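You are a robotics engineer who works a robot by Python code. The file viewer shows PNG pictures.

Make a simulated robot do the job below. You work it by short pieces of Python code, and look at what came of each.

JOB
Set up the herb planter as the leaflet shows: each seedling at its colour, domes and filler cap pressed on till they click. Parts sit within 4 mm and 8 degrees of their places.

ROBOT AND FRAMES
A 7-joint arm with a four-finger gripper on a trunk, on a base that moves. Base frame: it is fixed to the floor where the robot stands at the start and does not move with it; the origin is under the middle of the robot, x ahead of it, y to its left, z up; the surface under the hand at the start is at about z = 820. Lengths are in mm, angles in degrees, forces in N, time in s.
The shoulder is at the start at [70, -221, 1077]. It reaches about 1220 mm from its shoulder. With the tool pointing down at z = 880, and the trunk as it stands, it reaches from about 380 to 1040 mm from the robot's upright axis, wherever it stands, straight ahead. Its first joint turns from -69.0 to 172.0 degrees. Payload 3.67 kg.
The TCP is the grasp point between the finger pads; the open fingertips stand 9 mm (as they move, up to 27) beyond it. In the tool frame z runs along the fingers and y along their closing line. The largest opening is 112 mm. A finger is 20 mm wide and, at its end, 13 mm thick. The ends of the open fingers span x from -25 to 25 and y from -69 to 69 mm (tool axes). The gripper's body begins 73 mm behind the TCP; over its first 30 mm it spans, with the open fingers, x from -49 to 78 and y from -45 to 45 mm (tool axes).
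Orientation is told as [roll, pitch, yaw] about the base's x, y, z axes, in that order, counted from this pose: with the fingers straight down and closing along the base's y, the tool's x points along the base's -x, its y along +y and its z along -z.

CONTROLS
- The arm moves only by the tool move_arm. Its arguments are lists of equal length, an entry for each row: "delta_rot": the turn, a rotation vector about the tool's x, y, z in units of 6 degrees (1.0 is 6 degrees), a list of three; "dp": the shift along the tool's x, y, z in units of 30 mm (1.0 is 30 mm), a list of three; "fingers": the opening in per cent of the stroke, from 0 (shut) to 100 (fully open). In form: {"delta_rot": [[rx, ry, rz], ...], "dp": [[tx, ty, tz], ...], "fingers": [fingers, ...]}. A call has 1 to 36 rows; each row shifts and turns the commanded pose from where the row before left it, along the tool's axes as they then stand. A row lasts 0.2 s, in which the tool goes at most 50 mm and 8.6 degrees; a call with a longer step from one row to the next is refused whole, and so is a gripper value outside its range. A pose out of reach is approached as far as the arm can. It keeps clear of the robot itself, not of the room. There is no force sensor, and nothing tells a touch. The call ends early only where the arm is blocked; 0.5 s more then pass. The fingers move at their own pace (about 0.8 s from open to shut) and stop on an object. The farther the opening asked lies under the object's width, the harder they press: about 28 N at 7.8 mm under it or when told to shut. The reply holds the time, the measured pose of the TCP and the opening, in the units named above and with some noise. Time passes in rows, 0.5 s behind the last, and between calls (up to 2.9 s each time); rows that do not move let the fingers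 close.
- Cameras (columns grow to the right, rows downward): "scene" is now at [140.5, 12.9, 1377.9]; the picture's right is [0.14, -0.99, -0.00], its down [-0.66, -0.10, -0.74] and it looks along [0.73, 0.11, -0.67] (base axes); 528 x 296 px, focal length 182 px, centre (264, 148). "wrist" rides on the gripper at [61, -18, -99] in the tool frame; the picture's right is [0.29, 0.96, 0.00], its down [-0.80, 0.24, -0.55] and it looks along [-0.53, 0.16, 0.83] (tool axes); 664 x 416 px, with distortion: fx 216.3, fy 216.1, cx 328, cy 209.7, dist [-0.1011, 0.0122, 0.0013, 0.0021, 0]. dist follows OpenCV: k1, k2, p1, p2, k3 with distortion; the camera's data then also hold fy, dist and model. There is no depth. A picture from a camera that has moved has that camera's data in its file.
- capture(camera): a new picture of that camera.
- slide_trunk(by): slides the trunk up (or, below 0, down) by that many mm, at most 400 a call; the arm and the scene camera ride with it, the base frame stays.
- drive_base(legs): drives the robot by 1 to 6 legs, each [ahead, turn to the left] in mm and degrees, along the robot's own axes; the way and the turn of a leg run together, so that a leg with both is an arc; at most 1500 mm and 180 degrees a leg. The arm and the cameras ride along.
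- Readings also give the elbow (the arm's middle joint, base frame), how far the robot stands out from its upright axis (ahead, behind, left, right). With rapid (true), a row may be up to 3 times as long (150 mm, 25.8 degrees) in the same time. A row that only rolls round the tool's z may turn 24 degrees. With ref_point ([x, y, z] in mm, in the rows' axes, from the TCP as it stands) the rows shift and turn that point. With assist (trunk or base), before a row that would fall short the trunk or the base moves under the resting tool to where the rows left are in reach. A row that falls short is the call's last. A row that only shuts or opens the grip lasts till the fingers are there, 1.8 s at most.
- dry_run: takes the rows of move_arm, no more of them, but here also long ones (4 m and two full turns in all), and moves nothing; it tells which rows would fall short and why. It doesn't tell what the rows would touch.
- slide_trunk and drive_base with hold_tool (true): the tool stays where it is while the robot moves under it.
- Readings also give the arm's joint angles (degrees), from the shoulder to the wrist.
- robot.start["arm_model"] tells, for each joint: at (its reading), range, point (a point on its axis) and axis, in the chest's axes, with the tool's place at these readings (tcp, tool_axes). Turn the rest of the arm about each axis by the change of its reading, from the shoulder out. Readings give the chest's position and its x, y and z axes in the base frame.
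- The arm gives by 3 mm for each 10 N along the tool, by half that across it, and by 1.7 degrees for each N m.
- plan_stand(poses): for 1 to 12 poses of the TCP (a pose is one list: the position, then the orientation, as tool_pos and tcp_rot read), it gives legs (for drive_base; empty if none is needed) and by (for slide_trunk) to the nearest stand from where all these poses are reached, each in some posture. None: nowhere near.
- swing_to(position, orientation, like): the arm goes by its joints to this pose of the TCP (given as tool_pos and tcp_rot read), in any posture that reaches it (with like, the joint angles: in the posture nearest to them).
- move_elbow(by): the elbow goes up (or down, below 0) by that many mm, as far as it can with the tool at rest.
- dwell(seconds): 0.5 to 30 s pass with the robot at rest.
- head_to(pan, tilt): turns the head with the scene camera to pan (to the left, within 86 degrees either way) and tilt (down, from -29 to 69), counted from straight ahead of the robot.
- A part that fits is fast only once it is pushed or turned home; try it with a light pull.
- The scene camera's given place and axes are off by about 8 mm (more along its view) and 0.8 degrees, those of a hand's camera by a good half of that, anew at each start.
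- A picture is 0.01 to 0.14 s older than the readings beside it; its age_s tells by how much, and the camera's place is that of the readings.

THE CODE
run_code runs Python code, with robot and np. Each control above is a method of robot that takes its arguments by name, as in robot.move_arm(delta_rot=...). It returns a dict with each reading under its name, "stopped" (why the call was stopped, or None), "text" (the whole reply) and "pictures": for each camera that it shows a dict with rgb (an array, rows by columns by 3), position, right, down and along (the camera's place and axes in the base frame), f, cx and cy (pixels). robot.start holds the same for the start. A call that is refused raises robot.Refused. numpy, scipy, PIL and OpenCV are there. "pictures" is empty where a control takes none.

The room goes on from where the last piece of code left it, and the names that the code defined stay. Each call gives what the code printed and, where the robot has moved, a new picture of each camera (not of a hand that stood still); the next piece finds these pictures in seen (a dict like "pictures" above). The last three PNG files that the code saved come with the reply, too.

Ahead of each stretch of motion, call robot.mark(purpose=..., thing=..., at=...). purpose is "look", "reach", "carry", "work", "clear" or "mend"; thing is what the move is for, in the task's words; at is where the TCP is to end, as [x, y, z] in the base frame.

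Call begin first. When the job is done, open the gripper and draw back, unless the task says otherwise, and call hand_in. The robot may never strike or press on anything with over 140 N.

Request:
begin()

```text
The code runs in /workdir/runs/start0.
t: 0.0
tool_pos: [460.7, 205.0, 1174.6]
tcp_rot: [0.0, 0.1, 0.0]
width: 112.3
joint angles: [127.7, 10.0, 91.5, 106.1, 127.9, 87.4, -84.2]
elbow: [481.0, -276.8, 1395.7]
trunk travel left (down, up): [-525.0, 315.0]
robot x, y, heading: [1.4, -0.9, 0.1]
stands out: [565.0, 280.0, 300.0, 342.0]
chest position: [0.5, -0.0, 1076.8]
chest axes: [[1.0, 0.0, -0.0002], [0.0, 1.0, 0.0002], [0.0002, -0.0002, 1.0]]
head pan, tilt: [8.3, 42.2]
at 0 s; pictures: scene, wrist
```

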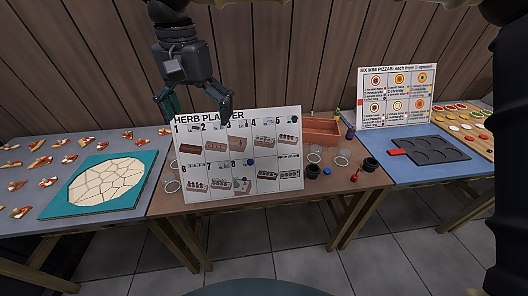

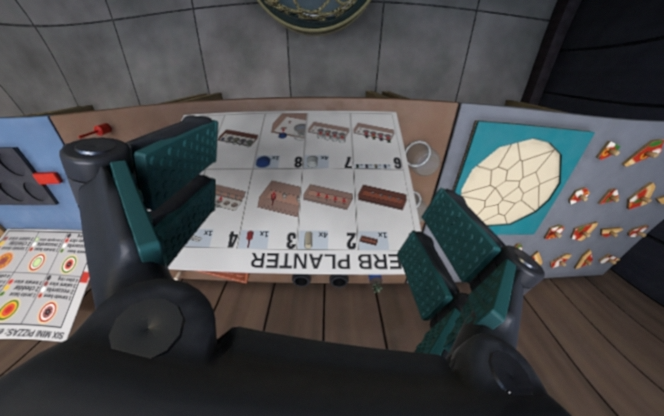

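```python
import numpy as np, cv2
from PIL import Image
print(robot.start.keys())
print(robot.start['text'] if 'text' in robot.start else '')
print(robot.start['arm_model'])
P=robot.start['pictures']
for k,v in P.items():
    print(k,{a:(b if a!='rgb' else b.shape) for a,b in v.items()})
def up(img,box,s,name):
    x0,y0,x1,y1=box
    c=img[y0:y1,x0:x1]
    c=cv2.resize(c,None,fx=s,fy=s,interpolation=cv2.INTER_CUBIC)
    Image.fromarray(c).save(name)
up(P['scene']['rgb'],(150,80,400,220),6,'a.png')
up(P['wrist']['rgb'],(160,90,460,310),5,'b.png')
```

```text
dict_keys(['stopped', 'text', 't', 'tool_pos', 'tcp_rot', 'width', 'joint angles', 'elbow', 'trunk travel left (down, up)', 'robot x, y, heading', 'stands out', 'chest position', 'chest axes', 'head pan, tilt', 'pictures', 'arm_model'])
t: 0.0
tool_pos: [460.7, 205.0, 1174.6]
tcp_rot: [0.0, 0.1, 0.0]
width: 112.3
joint angles: [127.7, 10.0, 91.5, 106.1, 127.9, 87.4, -84.2]
elbow: [481.0, -276.8, 1395.7]
trunk travel left (down, up): [-525.0, 315.0]
robot x, y, heading: [1.4, -0.9, 0.1]
stands out: [565.0, 280.0, 300.0, 342.0]
chest position: [0.5, -0.0, 1076.8]
chest axes: [[1.0, 0.0, -0.0002], [0.0, 1.0, 0.0002], [0.0002, -0.0002, 1.0]]
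head pan, tilt: [8.3, 42.2]
{'at': [127.7, 9.99, 91.53, 106.08, 127.86, 87.42, -84.22], 'range': [[-66.0, 170.0], [-23.0, 147.0], [-147.0, 147.0], [2.0, 144.0], [-164.0, 164.0], [-115.0, 115.0], [-172.0, 172.0]], 'point': [[69.8, -136.0, 0.1], [69.8, -221.3, 0.1], [191.4, -248.4, 94.1], [479.4, -275.5, 318.0], [492.7, -118.9, 333.6], [460.1, 205.5, 319.0], [460.2, 205.5, 264.0]], 'axis': [[0.0, -1.0, 0.0002], [0.6116, -0.0001, -0.7912], [0.7792, -0.1734, 0.6024], [-0.6151, -0.0262, 0.788], [-0.0998, 0.994, -0.0448], [-0.995, -0.0999, -0.001], [0.001, 0.0003, -1.0]], 'slides': [False, False, False, False, False, False, False], 'tcp': [460.3, 205.6, 97.5], 'tool_axes': [[-1.0, 0.0008, -0.001], [0.0008, 1.0, 0.0003], [0.001, 0.0003, -1.0]]}
scene {'position': array([ 140.5,   12.9, 1377.9]), 'right': array([ 1.443e-01, -9.895e-01, -2.000e-04]), 'down': array([-0.6647, -0.0968, -0.7408]), 'along': array([ 0.7331,  0.107 , -0.6717]), 'f': 182.2, 'cx': 264.0, 'cy': 148.0, 'age_s': 0.125, 'rgb': (296, 528, 3)}
wrist {'position': array([ 398.9,  185.6, 1274.1]), 'right': array([-2.872e-01,  9.579e-01, -7.000e-04]), 'down': array([0.7972, 0.2394, 0.5543]), 'along': array([ 0.5311,  0.1587, -0.8324]), 'f': 216.3, 'cx': 328.0, 'cy': 209.7, 'fy': 216.1, 'dist': array([-0.1011,  0.0122,  0.0013,  0.0021,  0.    ]), 'model': 'radial', 'age_s': 0.125, 'rgb': (416, 664, 3)}
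at 0 s; pictures: a.png, b.png
```

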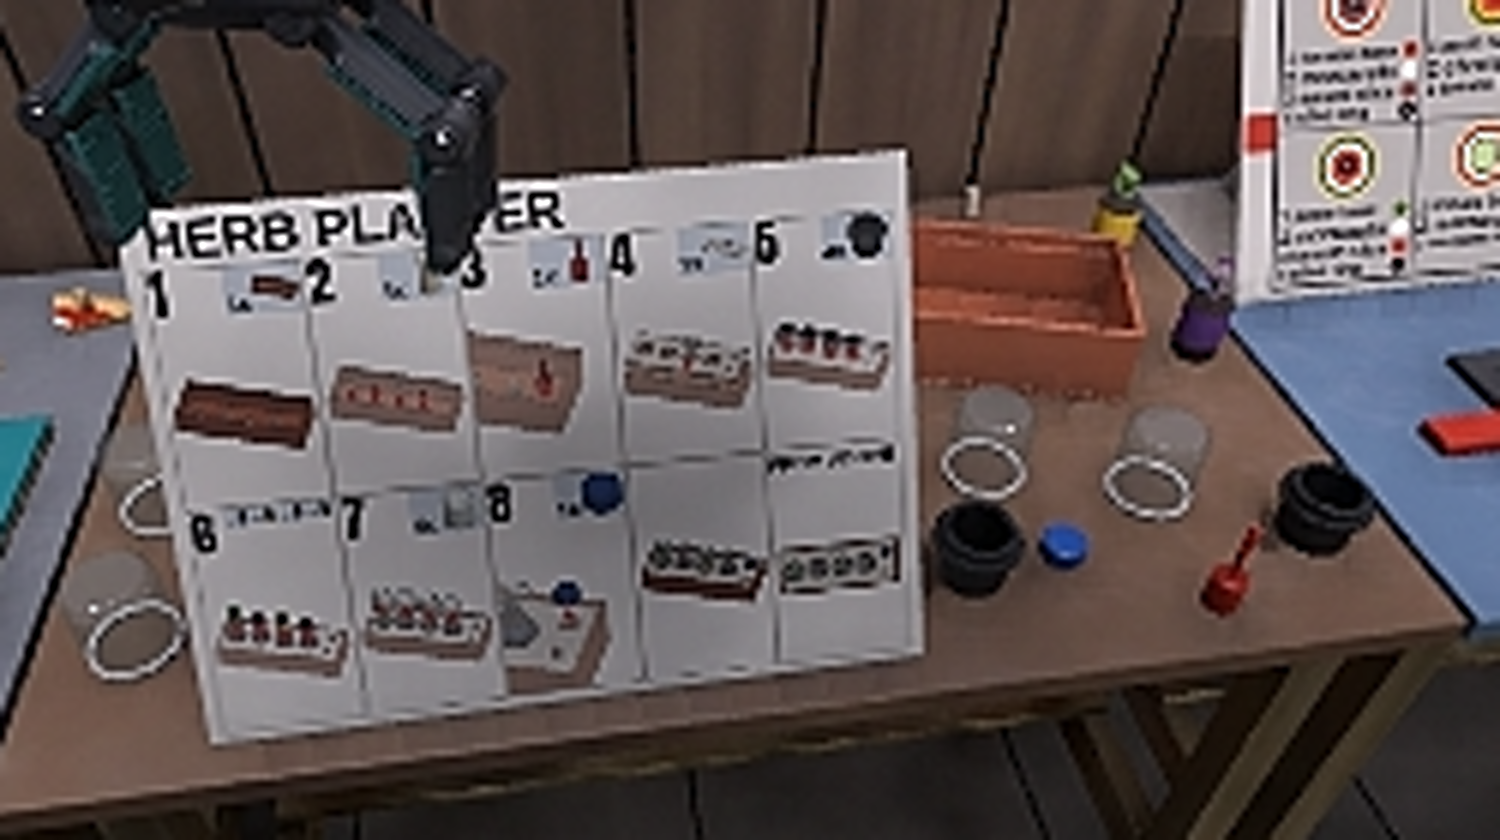

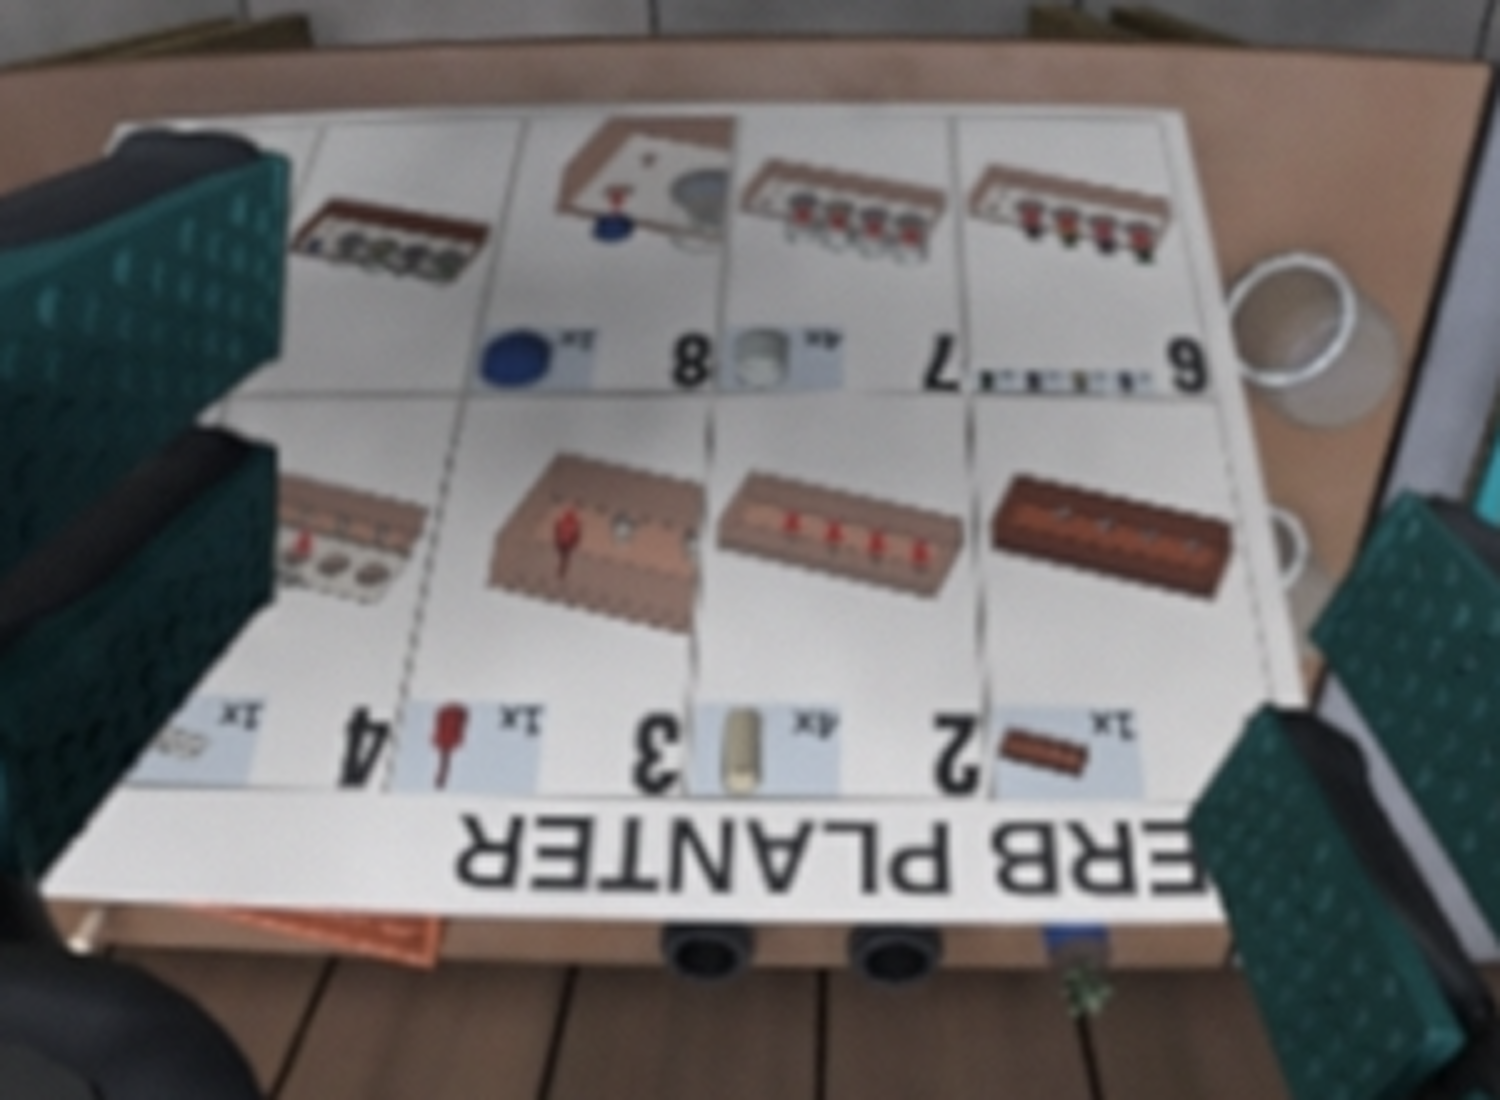

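```python
from scipy.spatial.transform import Rotation as Rot
def ray(c,u,v):
    if 'dist' in c and c.get('dist') is not None:
        K=np.array([[c['f'],0,c['cx']],[0,c['fy'],c['cy']],[0,0,1]])
        p=cv2.undistortPointsIter(np.array([[[u,v]]],float),K,np.array(c['dist'],float),None,None,(3,100,1e-9))[0,0]
    else:
        p=((u-c['cx'])/c['f'],(v-c['cy'])/c['f'])
    d=np.array(c['along'])+p[0]*np.array(c['right'])+p[1]*np.array(c['down'])
    return np.array(c['position'],float),d/np.linalg.norm(d)
def onz(c,u,v,z):
    o,d=ray(c,u,v); return o+d*(z-o[2])/d[2]
def proj(c,p):
    p=np.atleast_2d(np.array(p,float))-c['position']
    x=p@c['right']/(p@c['along']); y=p@c['down']/(p@c['along'])
    if 'dist' in c and c.get('dist') is not None:
        k1,k2,p1,p2,k3=c['dist']; r2=x*x+y*y; f=1+k1*r2+k2*r2**2+k3*r2**3
        xd=x*f+2*p1*x*y+p2*(r2+2*x*x); yd=y*f+p1*(r2+2*y*y)+2*p2*x*y
        return np.c_[c['cx']+c['f']*xd,c['cy']+c['fy']*yd]
    return np.c_[c['cx']+c['f']*x,c['cy']+c['f']*y]
def tri(obs):
    A=np.zeros((3,3));b=np.zeros(3)
    for c,u,v in obs:
        o,d=ray(c,u,v);M=np.eye(3)-np.outer(d,d);A+=M;b+=M@o
    p=np.linalg.solve(A,b)
    return p,[float(np.linalg.norm(proj(c,p)[0]-[u,v])) for c,u,v in obs]
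S0=P['scene'];W0=P['wrist']
s=lambda x,y:(S0,150+(x+.5)/6-.5,80+(y+.5)/6-.5)
w=lambda x,y:(W0,160+(x+.5)/5-.5,90+(y+.5)/5-.5)
print('TR',tri([s(905,150),w(42,888)]))
print('BR',tri([s(925,652),w(118,123)]))
print('BL',tri([s(212,743),w(1183,110)]))
for n,a in dict(bl=(212,743),br=(925,652),fr=(1470,620),fl=(0,812),bkr=(1130,185),trr=(1135,395),dome1=(985,468),dome2=(1148,487),pot1=(975,570),pot2=(1320,530),cap=(1063,550),flo=(1222,597),pur=(1200,340),yel=(1115,235),wick=(972,212),dome3=(135,638)).items():
    print(n,onz(*s(*a),820).round())
print(onz(*w(1490,65),820),onz(*w(0,70),820))
```

```text
TR (array([ 801.86012059,  -33.356093  , 1010.74700392]), [2.6899050848705506, 5.651385233163427])
BR (array([540.55404638, -71.83924873, 838.05400129]), [0.2511729554586524, 0.4516807108318279])
BL (array([426.65988286, 328.0199702 , 827.48852945]), [1.2707477259838313, 2.0855800459068012])
bl [432. 328. 820.]
br [553. -74. 820.]
fr [ 627. -413.  820.]
fl [376. 423. 820.]
bkr [1139. -282.  820.]
trr [ 817. -238.  820.]
dome1 [ 719. -119.  820.]
dome2 [ 717. -232.  820.]
pot1 [ 623. -107.  820.]
pot2 [ 692. -341.  820.]
cap [ 649. -166.  820.]
flo [ 623. -263.  820.]
pur [ 895. -301.  820.]
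yel [1045. -255.  820.]
wick [1066. -126.  820.]
dome3 [493. 409. 820.]
[369.01487718 444.66162978 820.        ] [ 536.90210502 -134.9109899   820.        ]
at 0 s; pictures: none, as the robot has not moved
```

```python
import datetime
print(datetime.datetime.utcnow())
def avg(cam,n=6):
    cs=[robot.capture(camera=cam)['pictures'][cam] for i in range(n)]
    c=dict(cs[-1]); c['rgb']=np.mean([x['rgb'].astype(float) for x in cs],0).round().astype(np.uint8)
    for k in ('position','right','down','along'): c[k]=np.mean([x[k] for x in cs],0)
    return c
S0=avg('scene',8);W0=avg('wrist',8)
def rect(c,o,ex,ey,w,h,res):
    X,Y=np.meshgrid(np.arange(0,w,res),np.arange(0,h,res))
    p=np.array(o)+X[...,None]*np.array(ex)+Y[...,None]*np.array(ey)
    uv=proj(c,p.reshape(-1,3)).reshape(*X.shape,2).astype(np.float32)
    return cv2.remap(c['rgb'],uv[...,0],uv[...,1],cv2.INTER_CUBIC)
n=np.array([.958,.288,0]);l=np.array([-.288,.958,0])
o,d=ray(*s(905,150)); br=np.array([549,-73,826]); t=((br-o)@l)/(d@l); TR=o+t*d; print(TR,np.linalg.norm(TR-br))
ey=(br-TR)/np.linalg.norm(br-TR)
Image.fromarray(rect(S0,TR+l*440-ey*15,-l,ey,460,330,0.3)).save('a.png')
Image.fromarray(rect(W0,TR+l*440-ey*15,-l,ey,460,330,0.3)).save('b.png')
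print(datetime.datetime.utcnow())
```

```text
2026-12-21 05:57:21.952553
[ 698.2479397   -28.13214339 1077.78659715] 296.11579249925114
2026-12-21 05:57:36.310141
at 0 s; pictures: a.png, b.png
```

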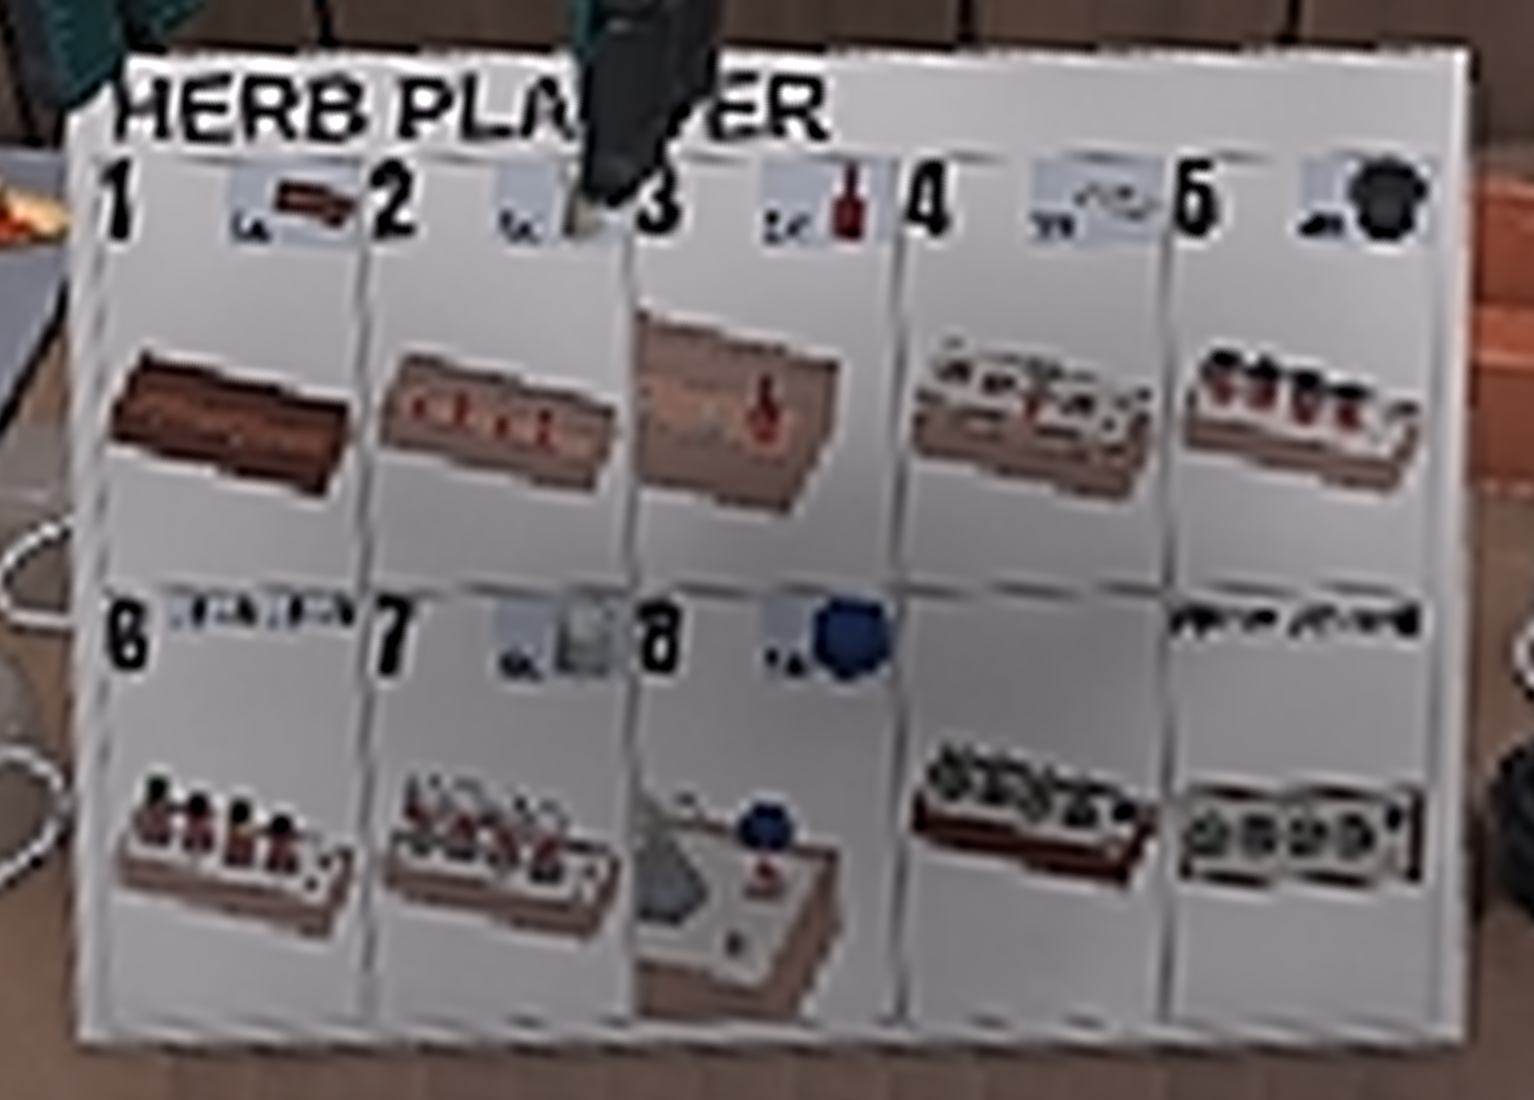

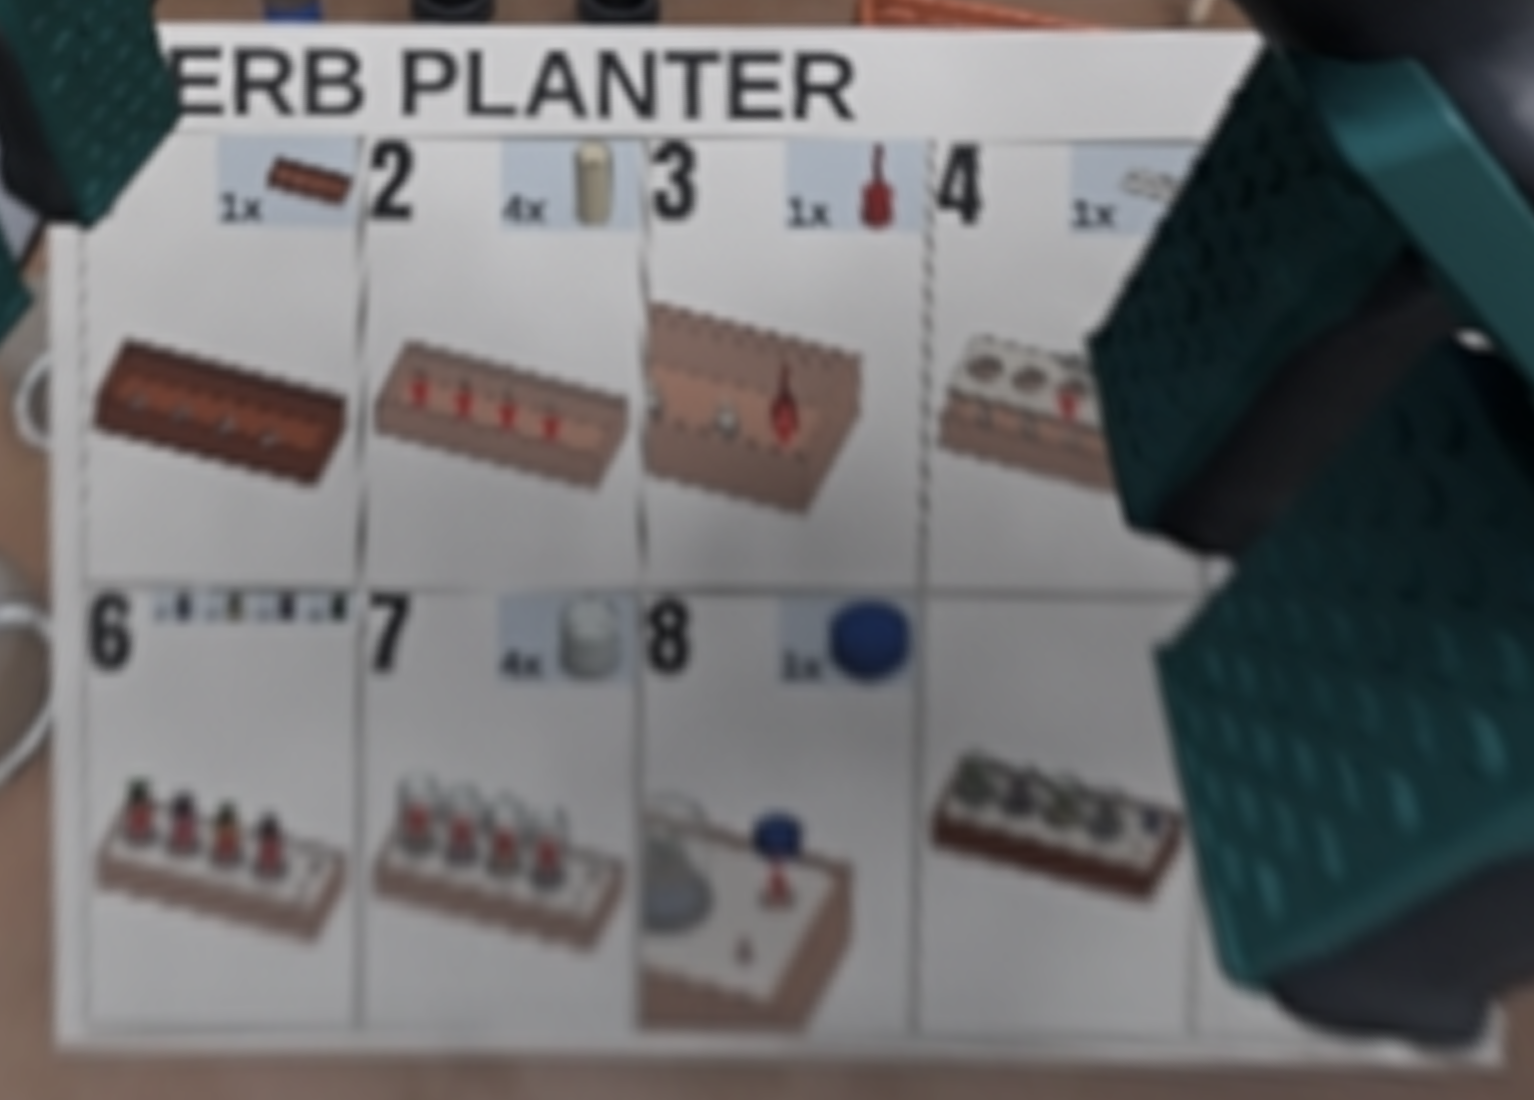

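```python
def uv(p): 
    p=np.array(p); return np.array([p@n,p@l,p[2]]).round(0)
for a in [(210,270),(335,250),(192,274),(440,230),(70,290)]:
    print(a,uv(onz(S0,*a,0)))
print(tri([(S0,272,279),(W0,316,33)]))
for z in (200,300,400): print(onz(S0,272,279,z),onz(W0,316,33,z))
up(S0['rgb'],(0,150,528,296),3,'a.png')
up(W0['rgb'],(0,0,664,200),2.4,'b.png')
```

```text
(210, 270) [530. 268.   0.]
(335, 250) [ 524. -585.    0.]
(192, 274) [524. 380.   0.]
(440, 230) [  539. -1426.     0.]
(70, 290) [ 548. 1099.    0.]
(array([319.14950212,  63.70690702, 491.53425503]), [14.156548712839344, 19.212290038673117])
[396.28240805   6.98768978 200.        ] [271.90469894  94.48111424 200.        ]
[374.56728724   7.48962629 300.        ] [283.72811399 102.96439194 300.        ]
[352.85216643   7.99156281 400.        ] [295.55152904 111.44766963 400.        ]
at 0 s; pictures: a.png, b.png
```

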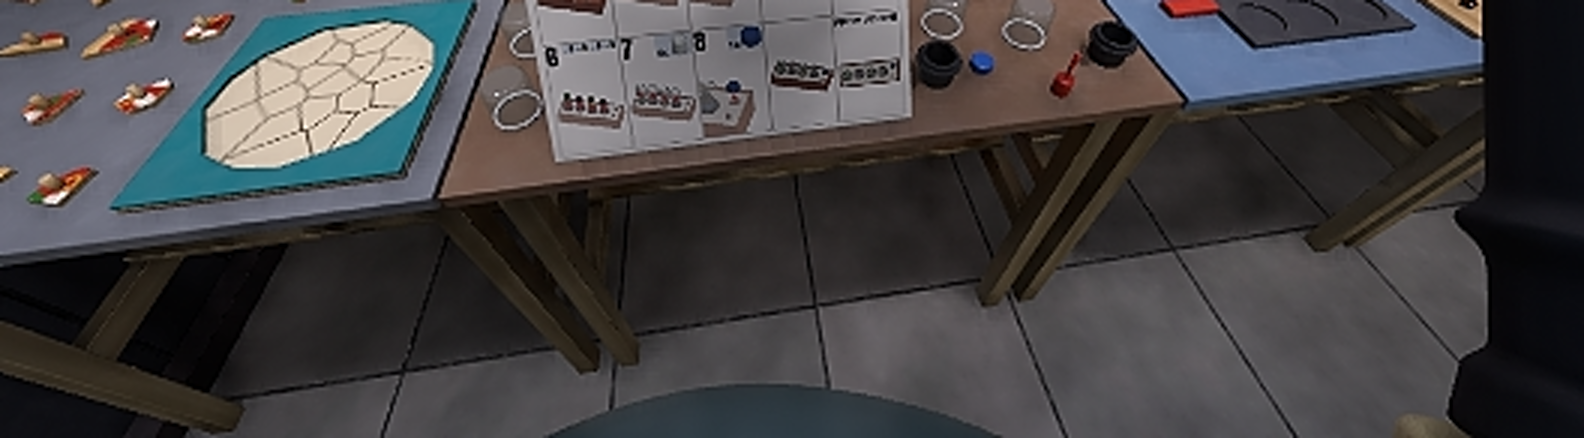

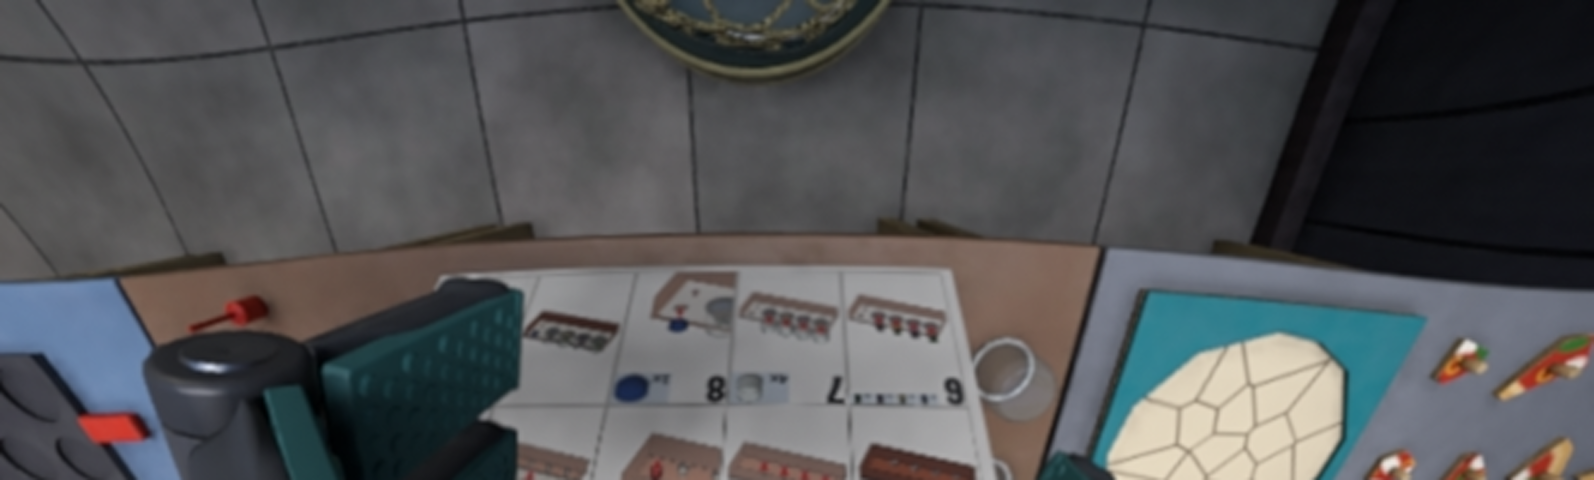

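```python
robot.mark(purpose="look",thing="parts behind the leaflet",at=[521,350,1455])
r=robot.drive_base(legs=[[140,16.6]]); print(r['text'])
r=robot.slide_trunk(by=280); print(r['text'])
r=robot.head_to(pan=-12,tilt=54); print(r['text'])
S1=avg('scene',6);W1=avg('wrist',6)
up(S1['rgb'],(0,0,528,296),3,'a.png')
up(W1['rgb'],(0,0,664,416),2.4,'b.png')
```

```text
t: 1.9
tool_pos: [516.2, 347.6, 1174.1]
tcp_rot: [-0.1, 0.0, 16.6]
width: 112.3
joint angles: [127.7, 10.0, 91.6, 106.1, 127.9, 87.4, -84.2]
elbow: [670.9, -108.3, 1396.5]
trunk travel left (down, up): [-525.0, 315.0]
robot x, y, heading: [134.5, 18.1, 16.6]
stands out: [566.0, 280.0, 300.0, 342.0]
chest position: [133.1, 19.0, 1077.2]
chest axes: [[0.958, 0.2866, -0.0005], [-0.2866, 0.958, 0.0], [0.0005, 0.0001, 1.0]]
head pan, tilt: [8.3, 42.2]
t: 5.9
tool_pos: [516.5, 347.7, 1453.9]
tcp_rot: [0.0, 0.0, 16.6]
width: 112.3
joint angles: [127.7, 10.0, 91.7, 105.9, 127.9, 87.7, -84.2]
elbow: [668.9, -106.6, 1671.0]
trunk travel left (down, up): [-805.0, 35.0]
robot x, y, heading: [134.2, 18.1, 16.6]
stands out: [566.0, 280.0, 300.0, 342.0]
chest position: [135.0, 18.1, 1354.1]
chest axes: [[0.958, 0.2867, -0.0004], [-0.2867, 0.958, 0.0004], [0.0005, -0.0002, 1.0]]
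head pan, tilt: [8.3, 42.2]
t: 7.1
tool_pos: [516.0, 347.9, 1454.4]
tcp_rot: [-0.1, 0.0, 16.6]
width: 112.3
joint angles: [127.7, 10.0, 91.7, 105.9, 127.9, 87.7, -84.2]
elbow: [668.9, -106.6, 1671.0]
trunk travel left (down, up): [-805.0, 35.0]
robot x, y, heading: [134.2, 18.1, 16.6]
stands out: [565.0, 280.0, 300.0, 342.0]
chest position: [134.6, 18.4, 1354.2]
chest axes: [[0.958, 0.2867, -0.0001], [-0.2867, 0.958, 0.0001], [0.0002, -0.0001, 1.0]]
head pan, tilt: [-12.0, 54.0]
at 7 s; pictures: scene, wrist, a.png, b.png
```

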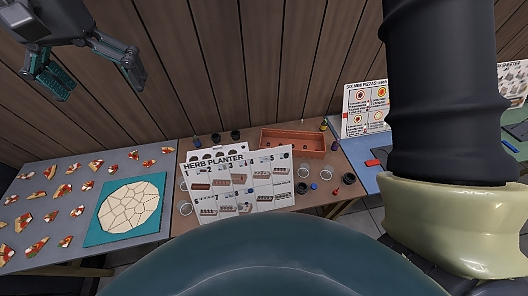

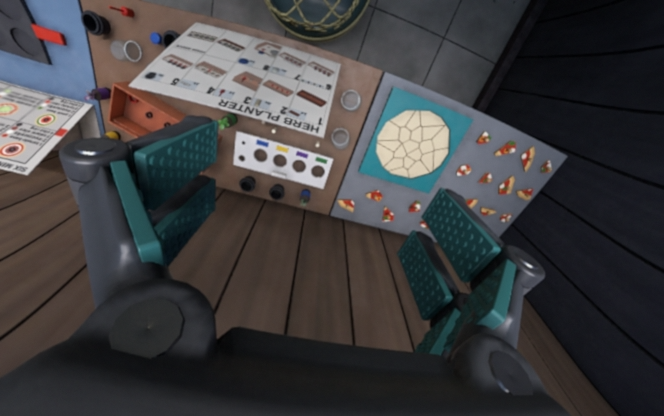

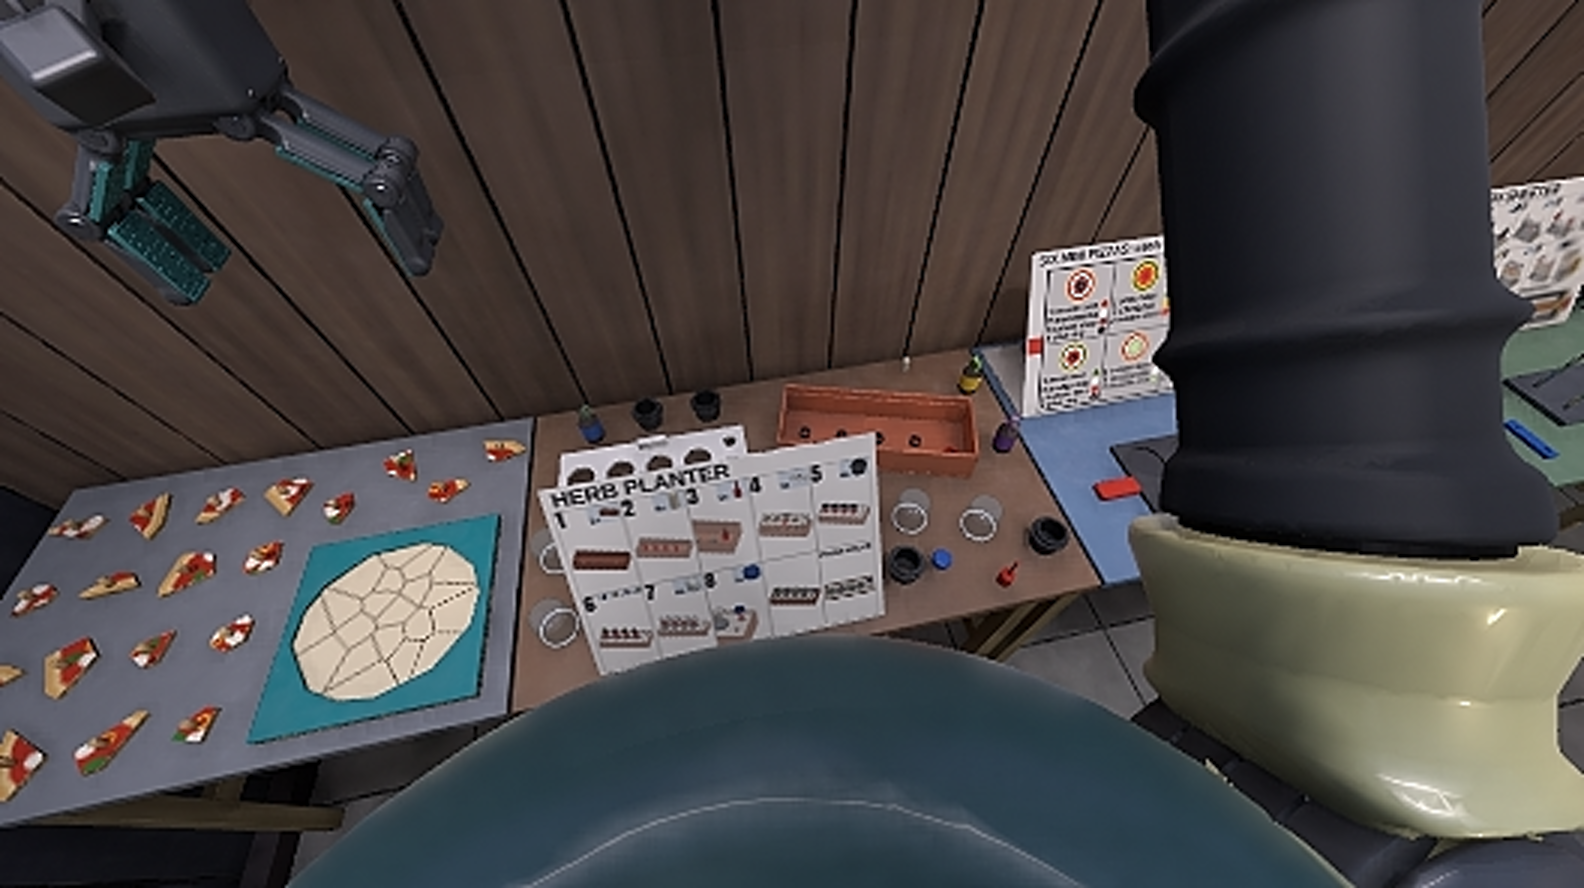

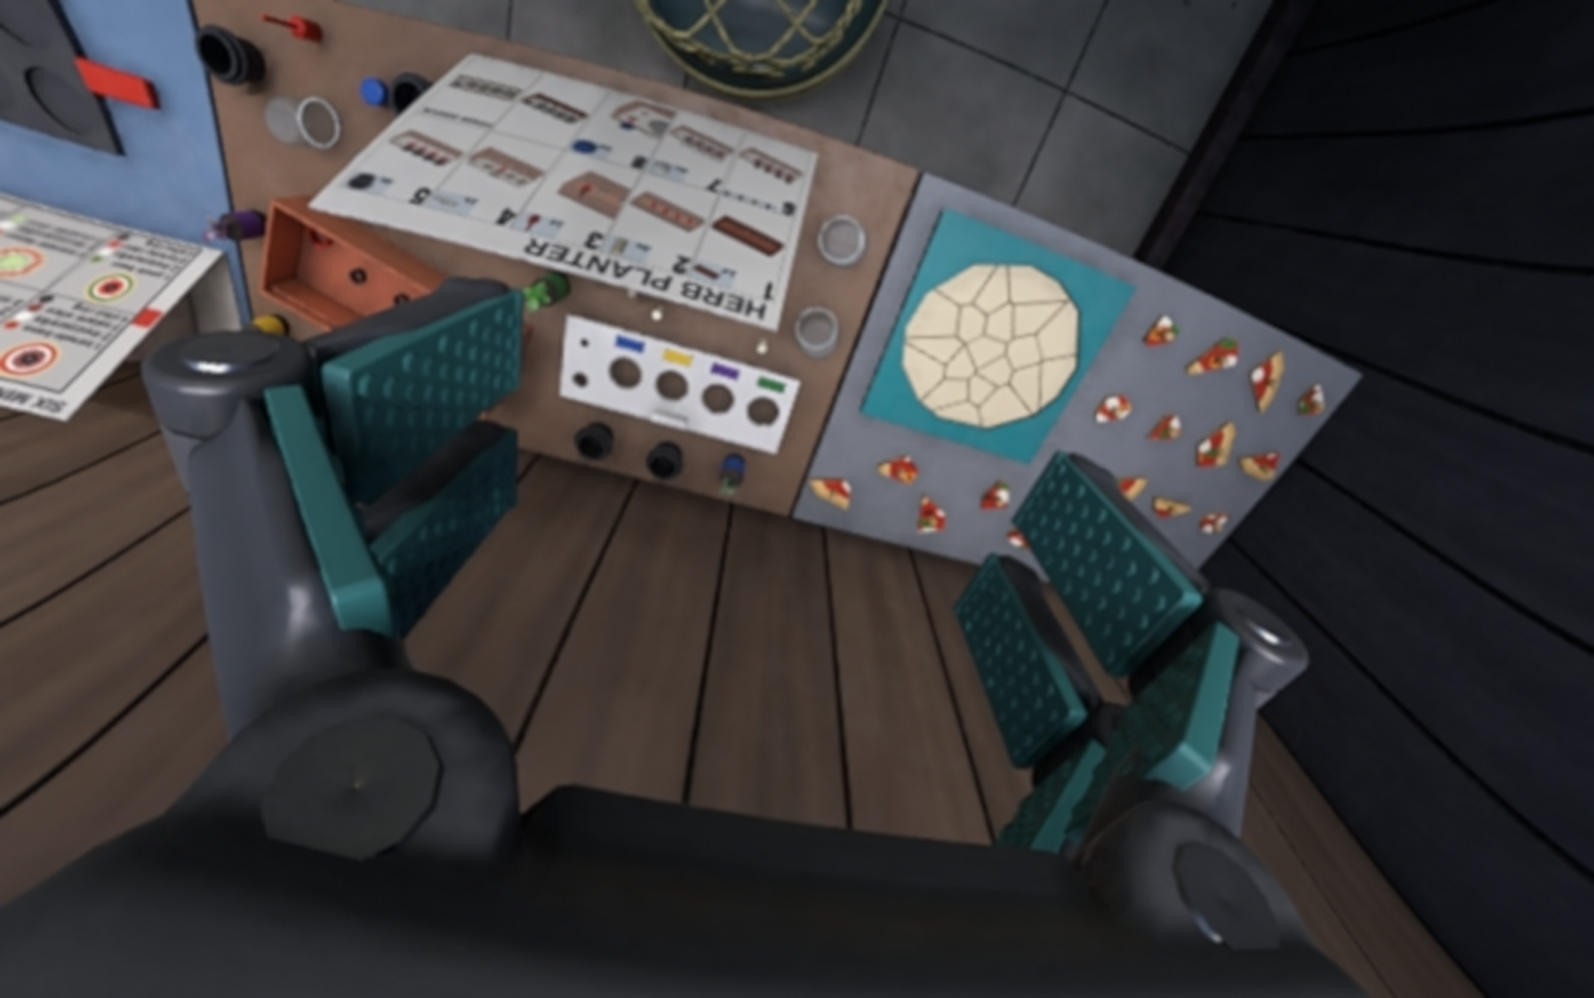

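```python
th=np.radians(16.7); n=np.array([np.cos(th),np.sin(th),0]); l=np.array([-np.sin(th),np.cos(th),0]); ez=np.array([0,0,1.])
def B(u,v,z): return u*n+v*l+z*ez
def U(p): p=np.array(p,float); return np.array([p@n,p@l,p[2]])
np.set_printoptions(suppress=True,precision=1,linewidth=160)
def topmap(c,z,u0,u1,v0,v1,res,name,grid=50):
    im=rect(c,B(u1,v1,z),-l,-n,v1-v0,u1-u0,res).copy()
    if grid:
        for u in range(int(np.ceil(u0/grid))*grid,int(u1)+1,grid):
            y=int((u1-u)/res); im[min(y,im.shape[0]-1),::4]=(0,255,255); cv2.putText(im,str(u),(2,y-2),0,.45,(255,255,0),1)
        for v in range(int(np.ceil(v0/grid))*grid,int(v1)+1,grid):
            x=int((v1-v)/res); im[::4,min(x,im.shape[1]-1)]=(0,255,255); cv2.putText(im,str(v),(x+2,12),0,.45,(255,255,0),1)
    Image.fromarray(im).save(name)
topmap(S1,820,450,1080,-620,360,0.62,'a.png')
topmap(W1,820,450,1080,-620,360,0.62,'b.png')
up(W1['rgb'],(70,0,370,220),5,'c.png')
```

```text
at 7 s; pictures: a.png, b.png, c.png
```

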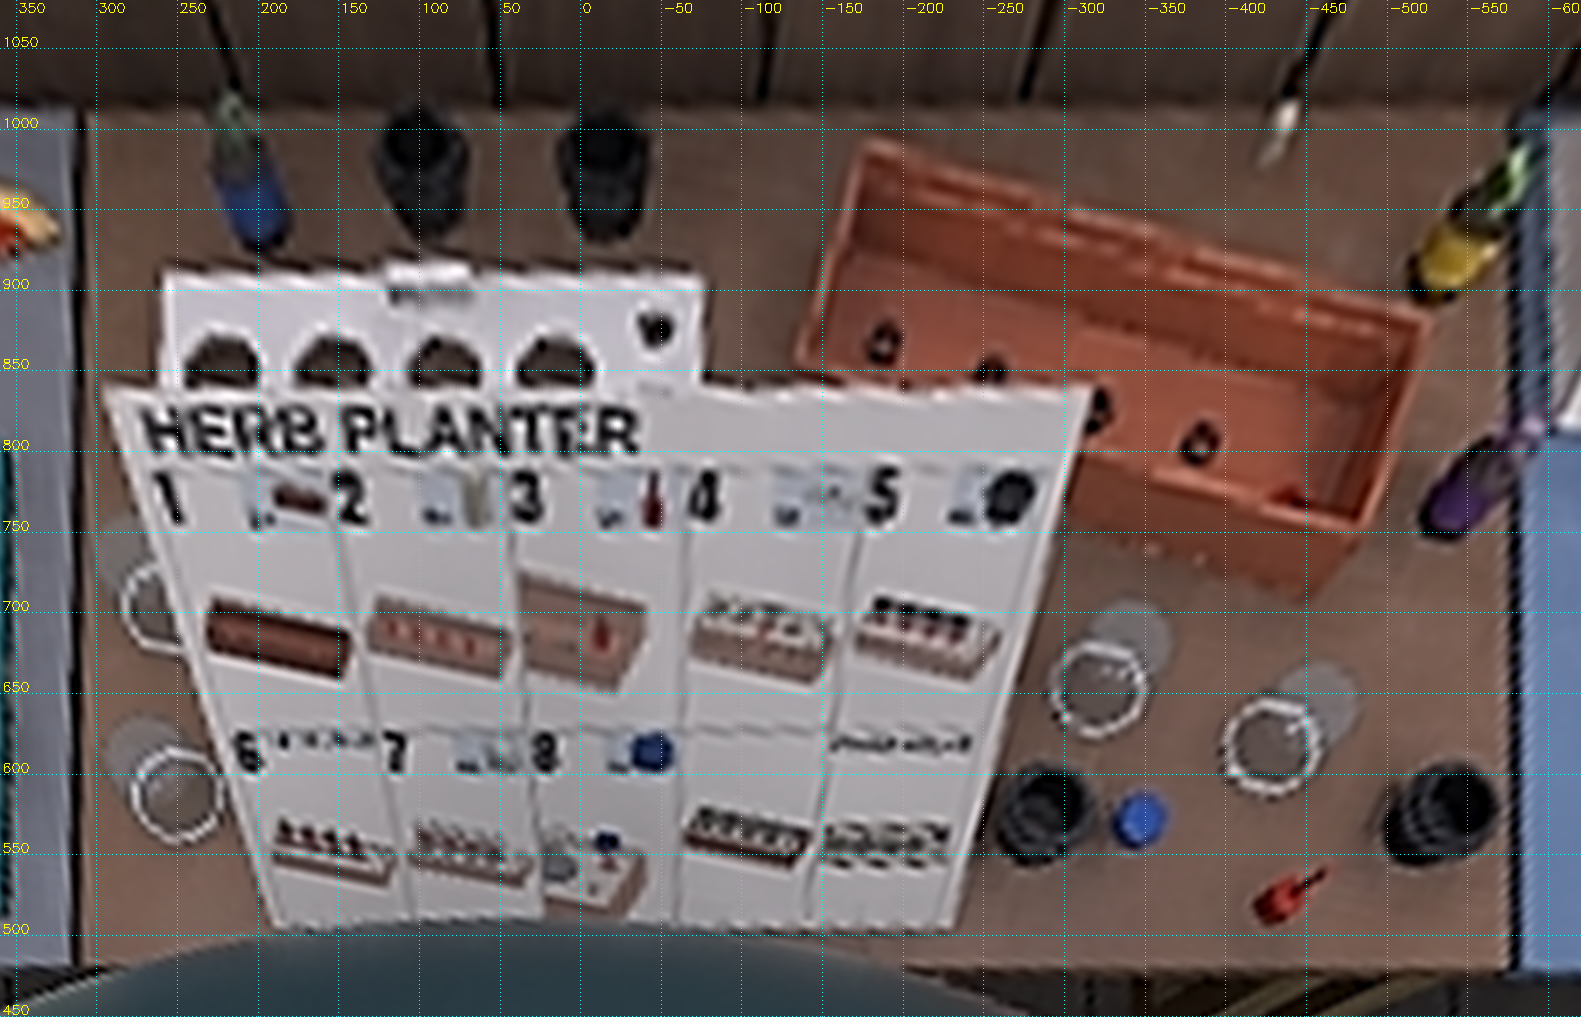

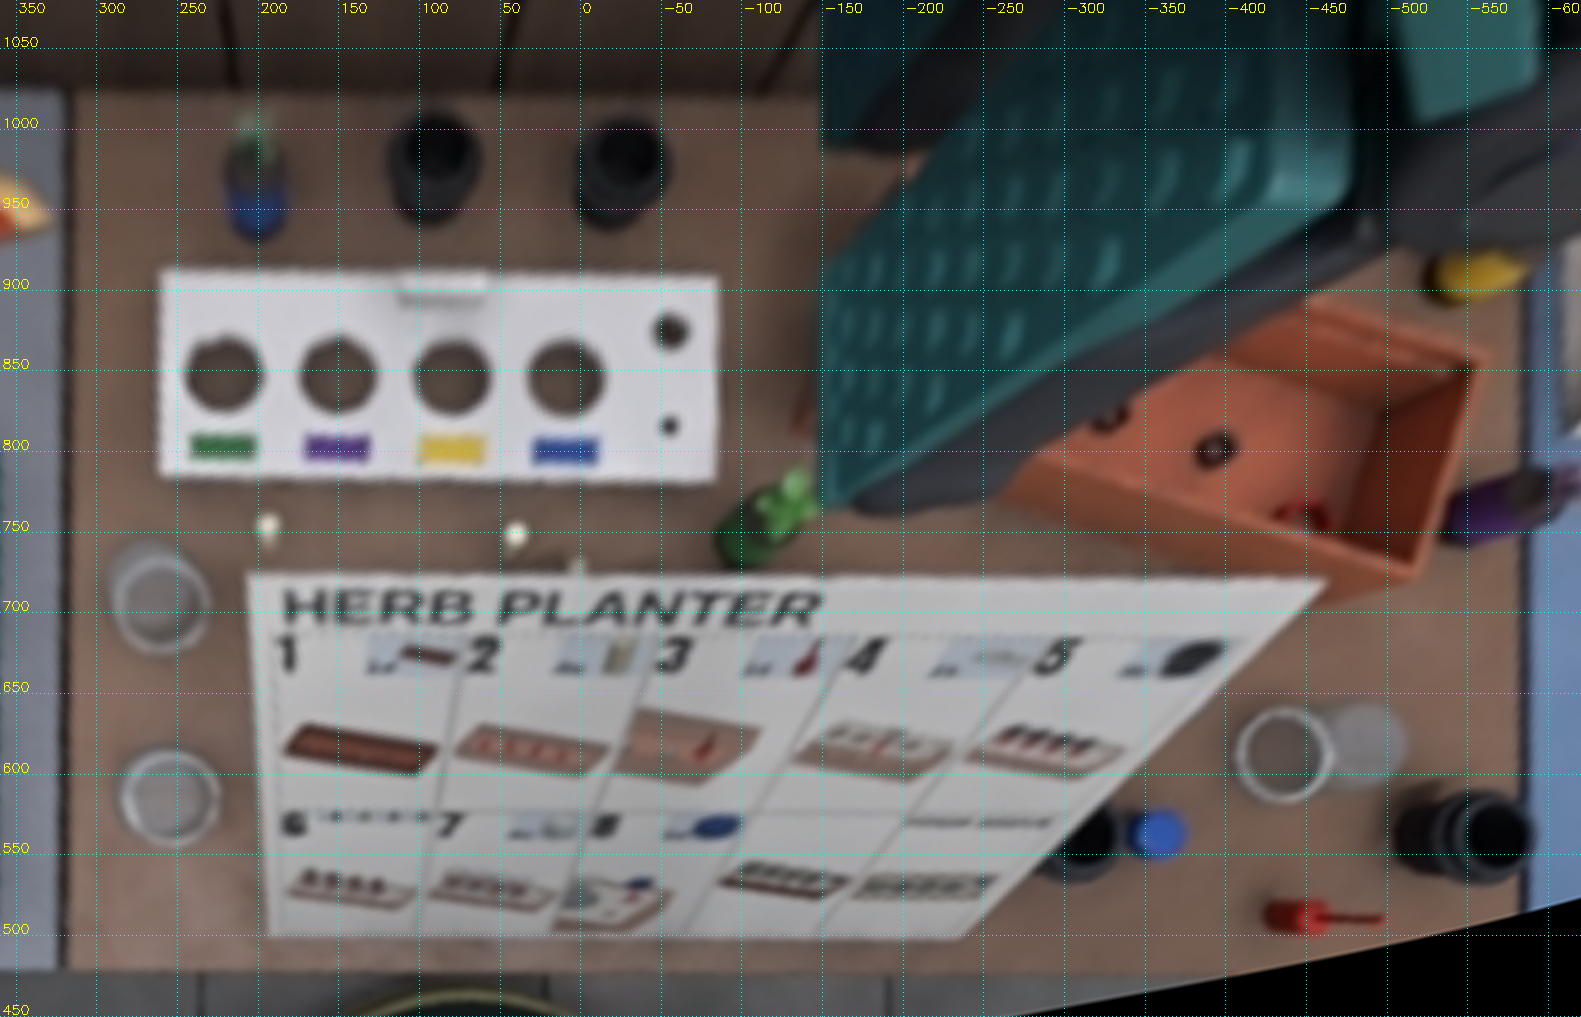

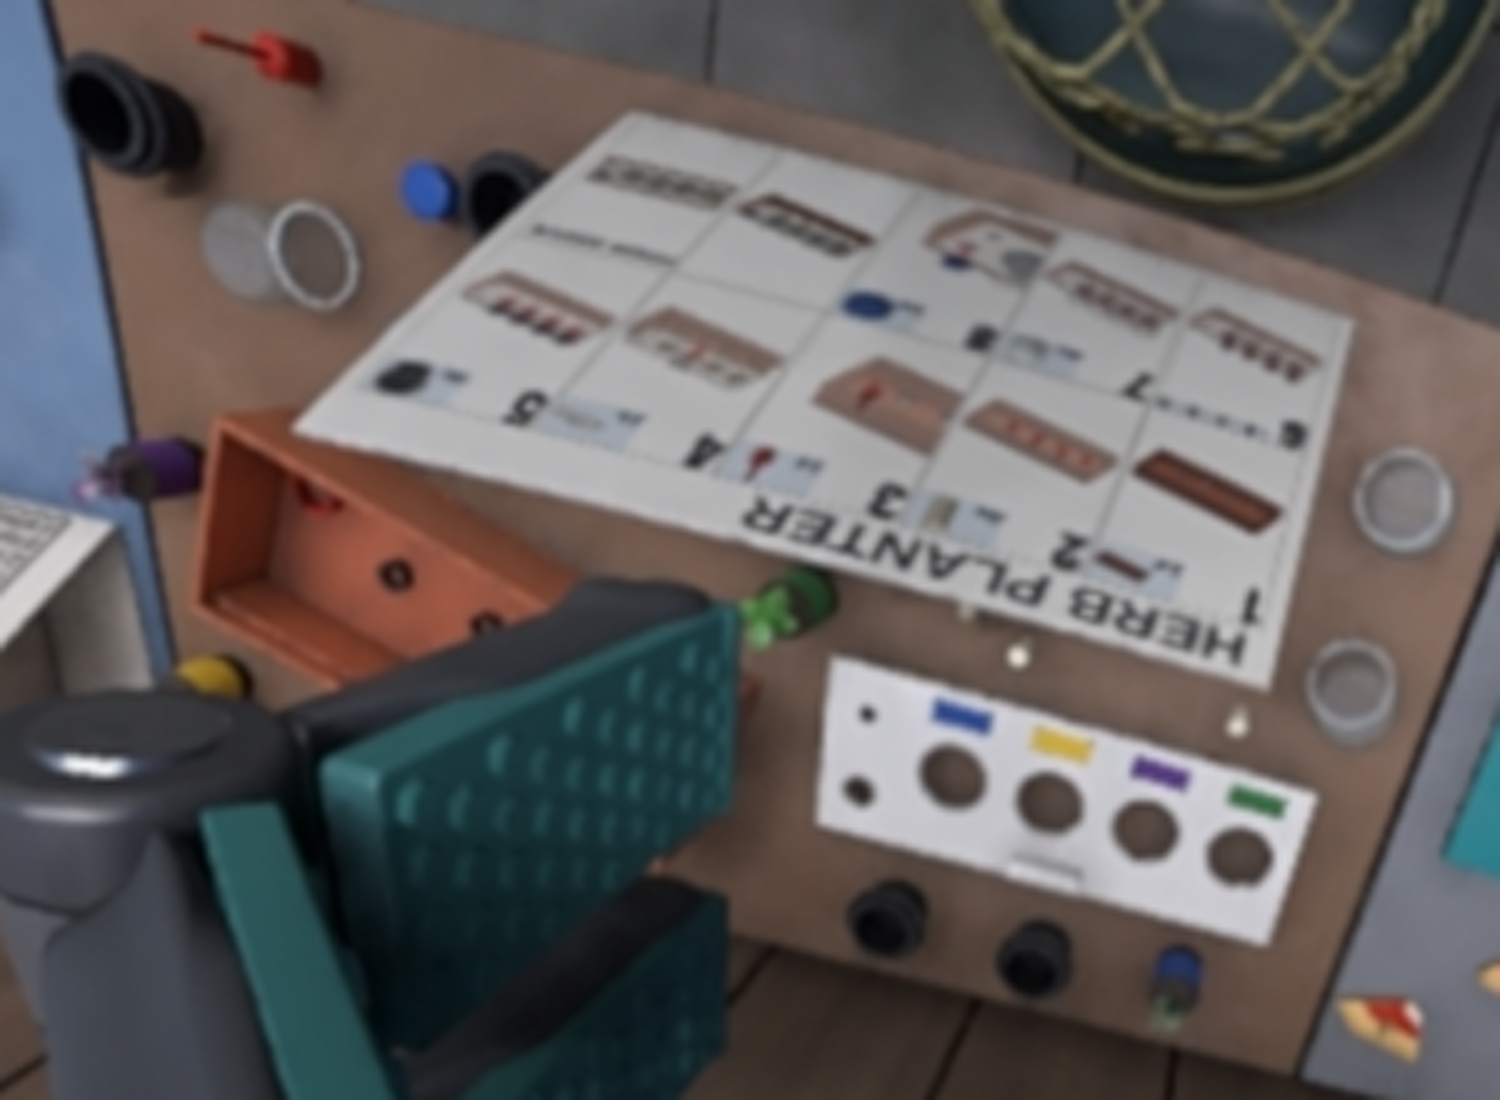

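```python
R0=np.diag([-1.,1,-1])
def Rrpy(rpy): return Rot.from_euler('xyz',rpy,degrees=True).as_matrix()@R0
def rpyR(R): return Rot.from_matrix(R@R0).as_euler('xyz',degrees=True)
def avg(cam,n=6):
    rs=[robot.capture(camera=cam) for i in range(n)]
    cs=[r['pictures'][cam] for r in rs]
    c=dict(cs[-1]); c['rgb']=np.mean([x['rgb'].astype(float) for x in cs],0).round().astype(np.uint8)
    for k in ('position','right','down','along'): c[k]=np.mean([x[k] for x in cs],0)
    if 'tool_pos' in rs[0]:
        c['tp']=np.mean([r['tool_pos'] for r in rs],0)
        c['R']=Rot.from_matrix([Rrpy(r['tcp_rot']) for r in rs]).mean().as_matrix()
        c['width']=np.mean([r['width'] for r in rs]); c['q']=np.mean([r['joint angles'] for r in rs],0)
    c['rs']=[{k:v for k,v in r.items() if k!='pictures'} for r in rs]
    c['cs']=[{k:v for k,v in x.items() if k!='rgb'} for x in cs]
    return c
W1=avg('wrist',8)
for r,c in zip(W1['rs'],W1['cs']):
    R=Rrpy(r['tcp_rot']); print(r['t'],r['tool_pos'],r['tcp_rot'],c['position'],R.T@(c['position']-r['tool_pos']),(R.T@c['along'])*1000)
print(W1['rs'][0]['text'])
up(W1['rgb'],(50,100,250,330),5,'a.png')
up(W1['rgb'],(380,170,580,380),5,'b.png')
# wall plank lines
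def wallmap(c,u,name):
    return rect(c,B(u,500,1300),-l,-ez,1300,520,1.0)
Image.fromarray(np.vstack([wallmap(c,1020,'') for c in (S0,S1,W1)])*np.uint8(1)).save('c.png')
```

```text
Traceback (most recent call last):
  File "code7", line 19, in <module>
    R=Rrpy(r['tcp_rot']); print(r['t'],r['tool_pos'],r['tcp_rot'],c['position'],R.T@(c['position']-r['tool_pos']),(R.T@c['along'])*1000)
           ~^^^^^^^^^^^
KeyError: 'tcp_rot'
at 7 s; pictures: none, as the robot has not moved
```

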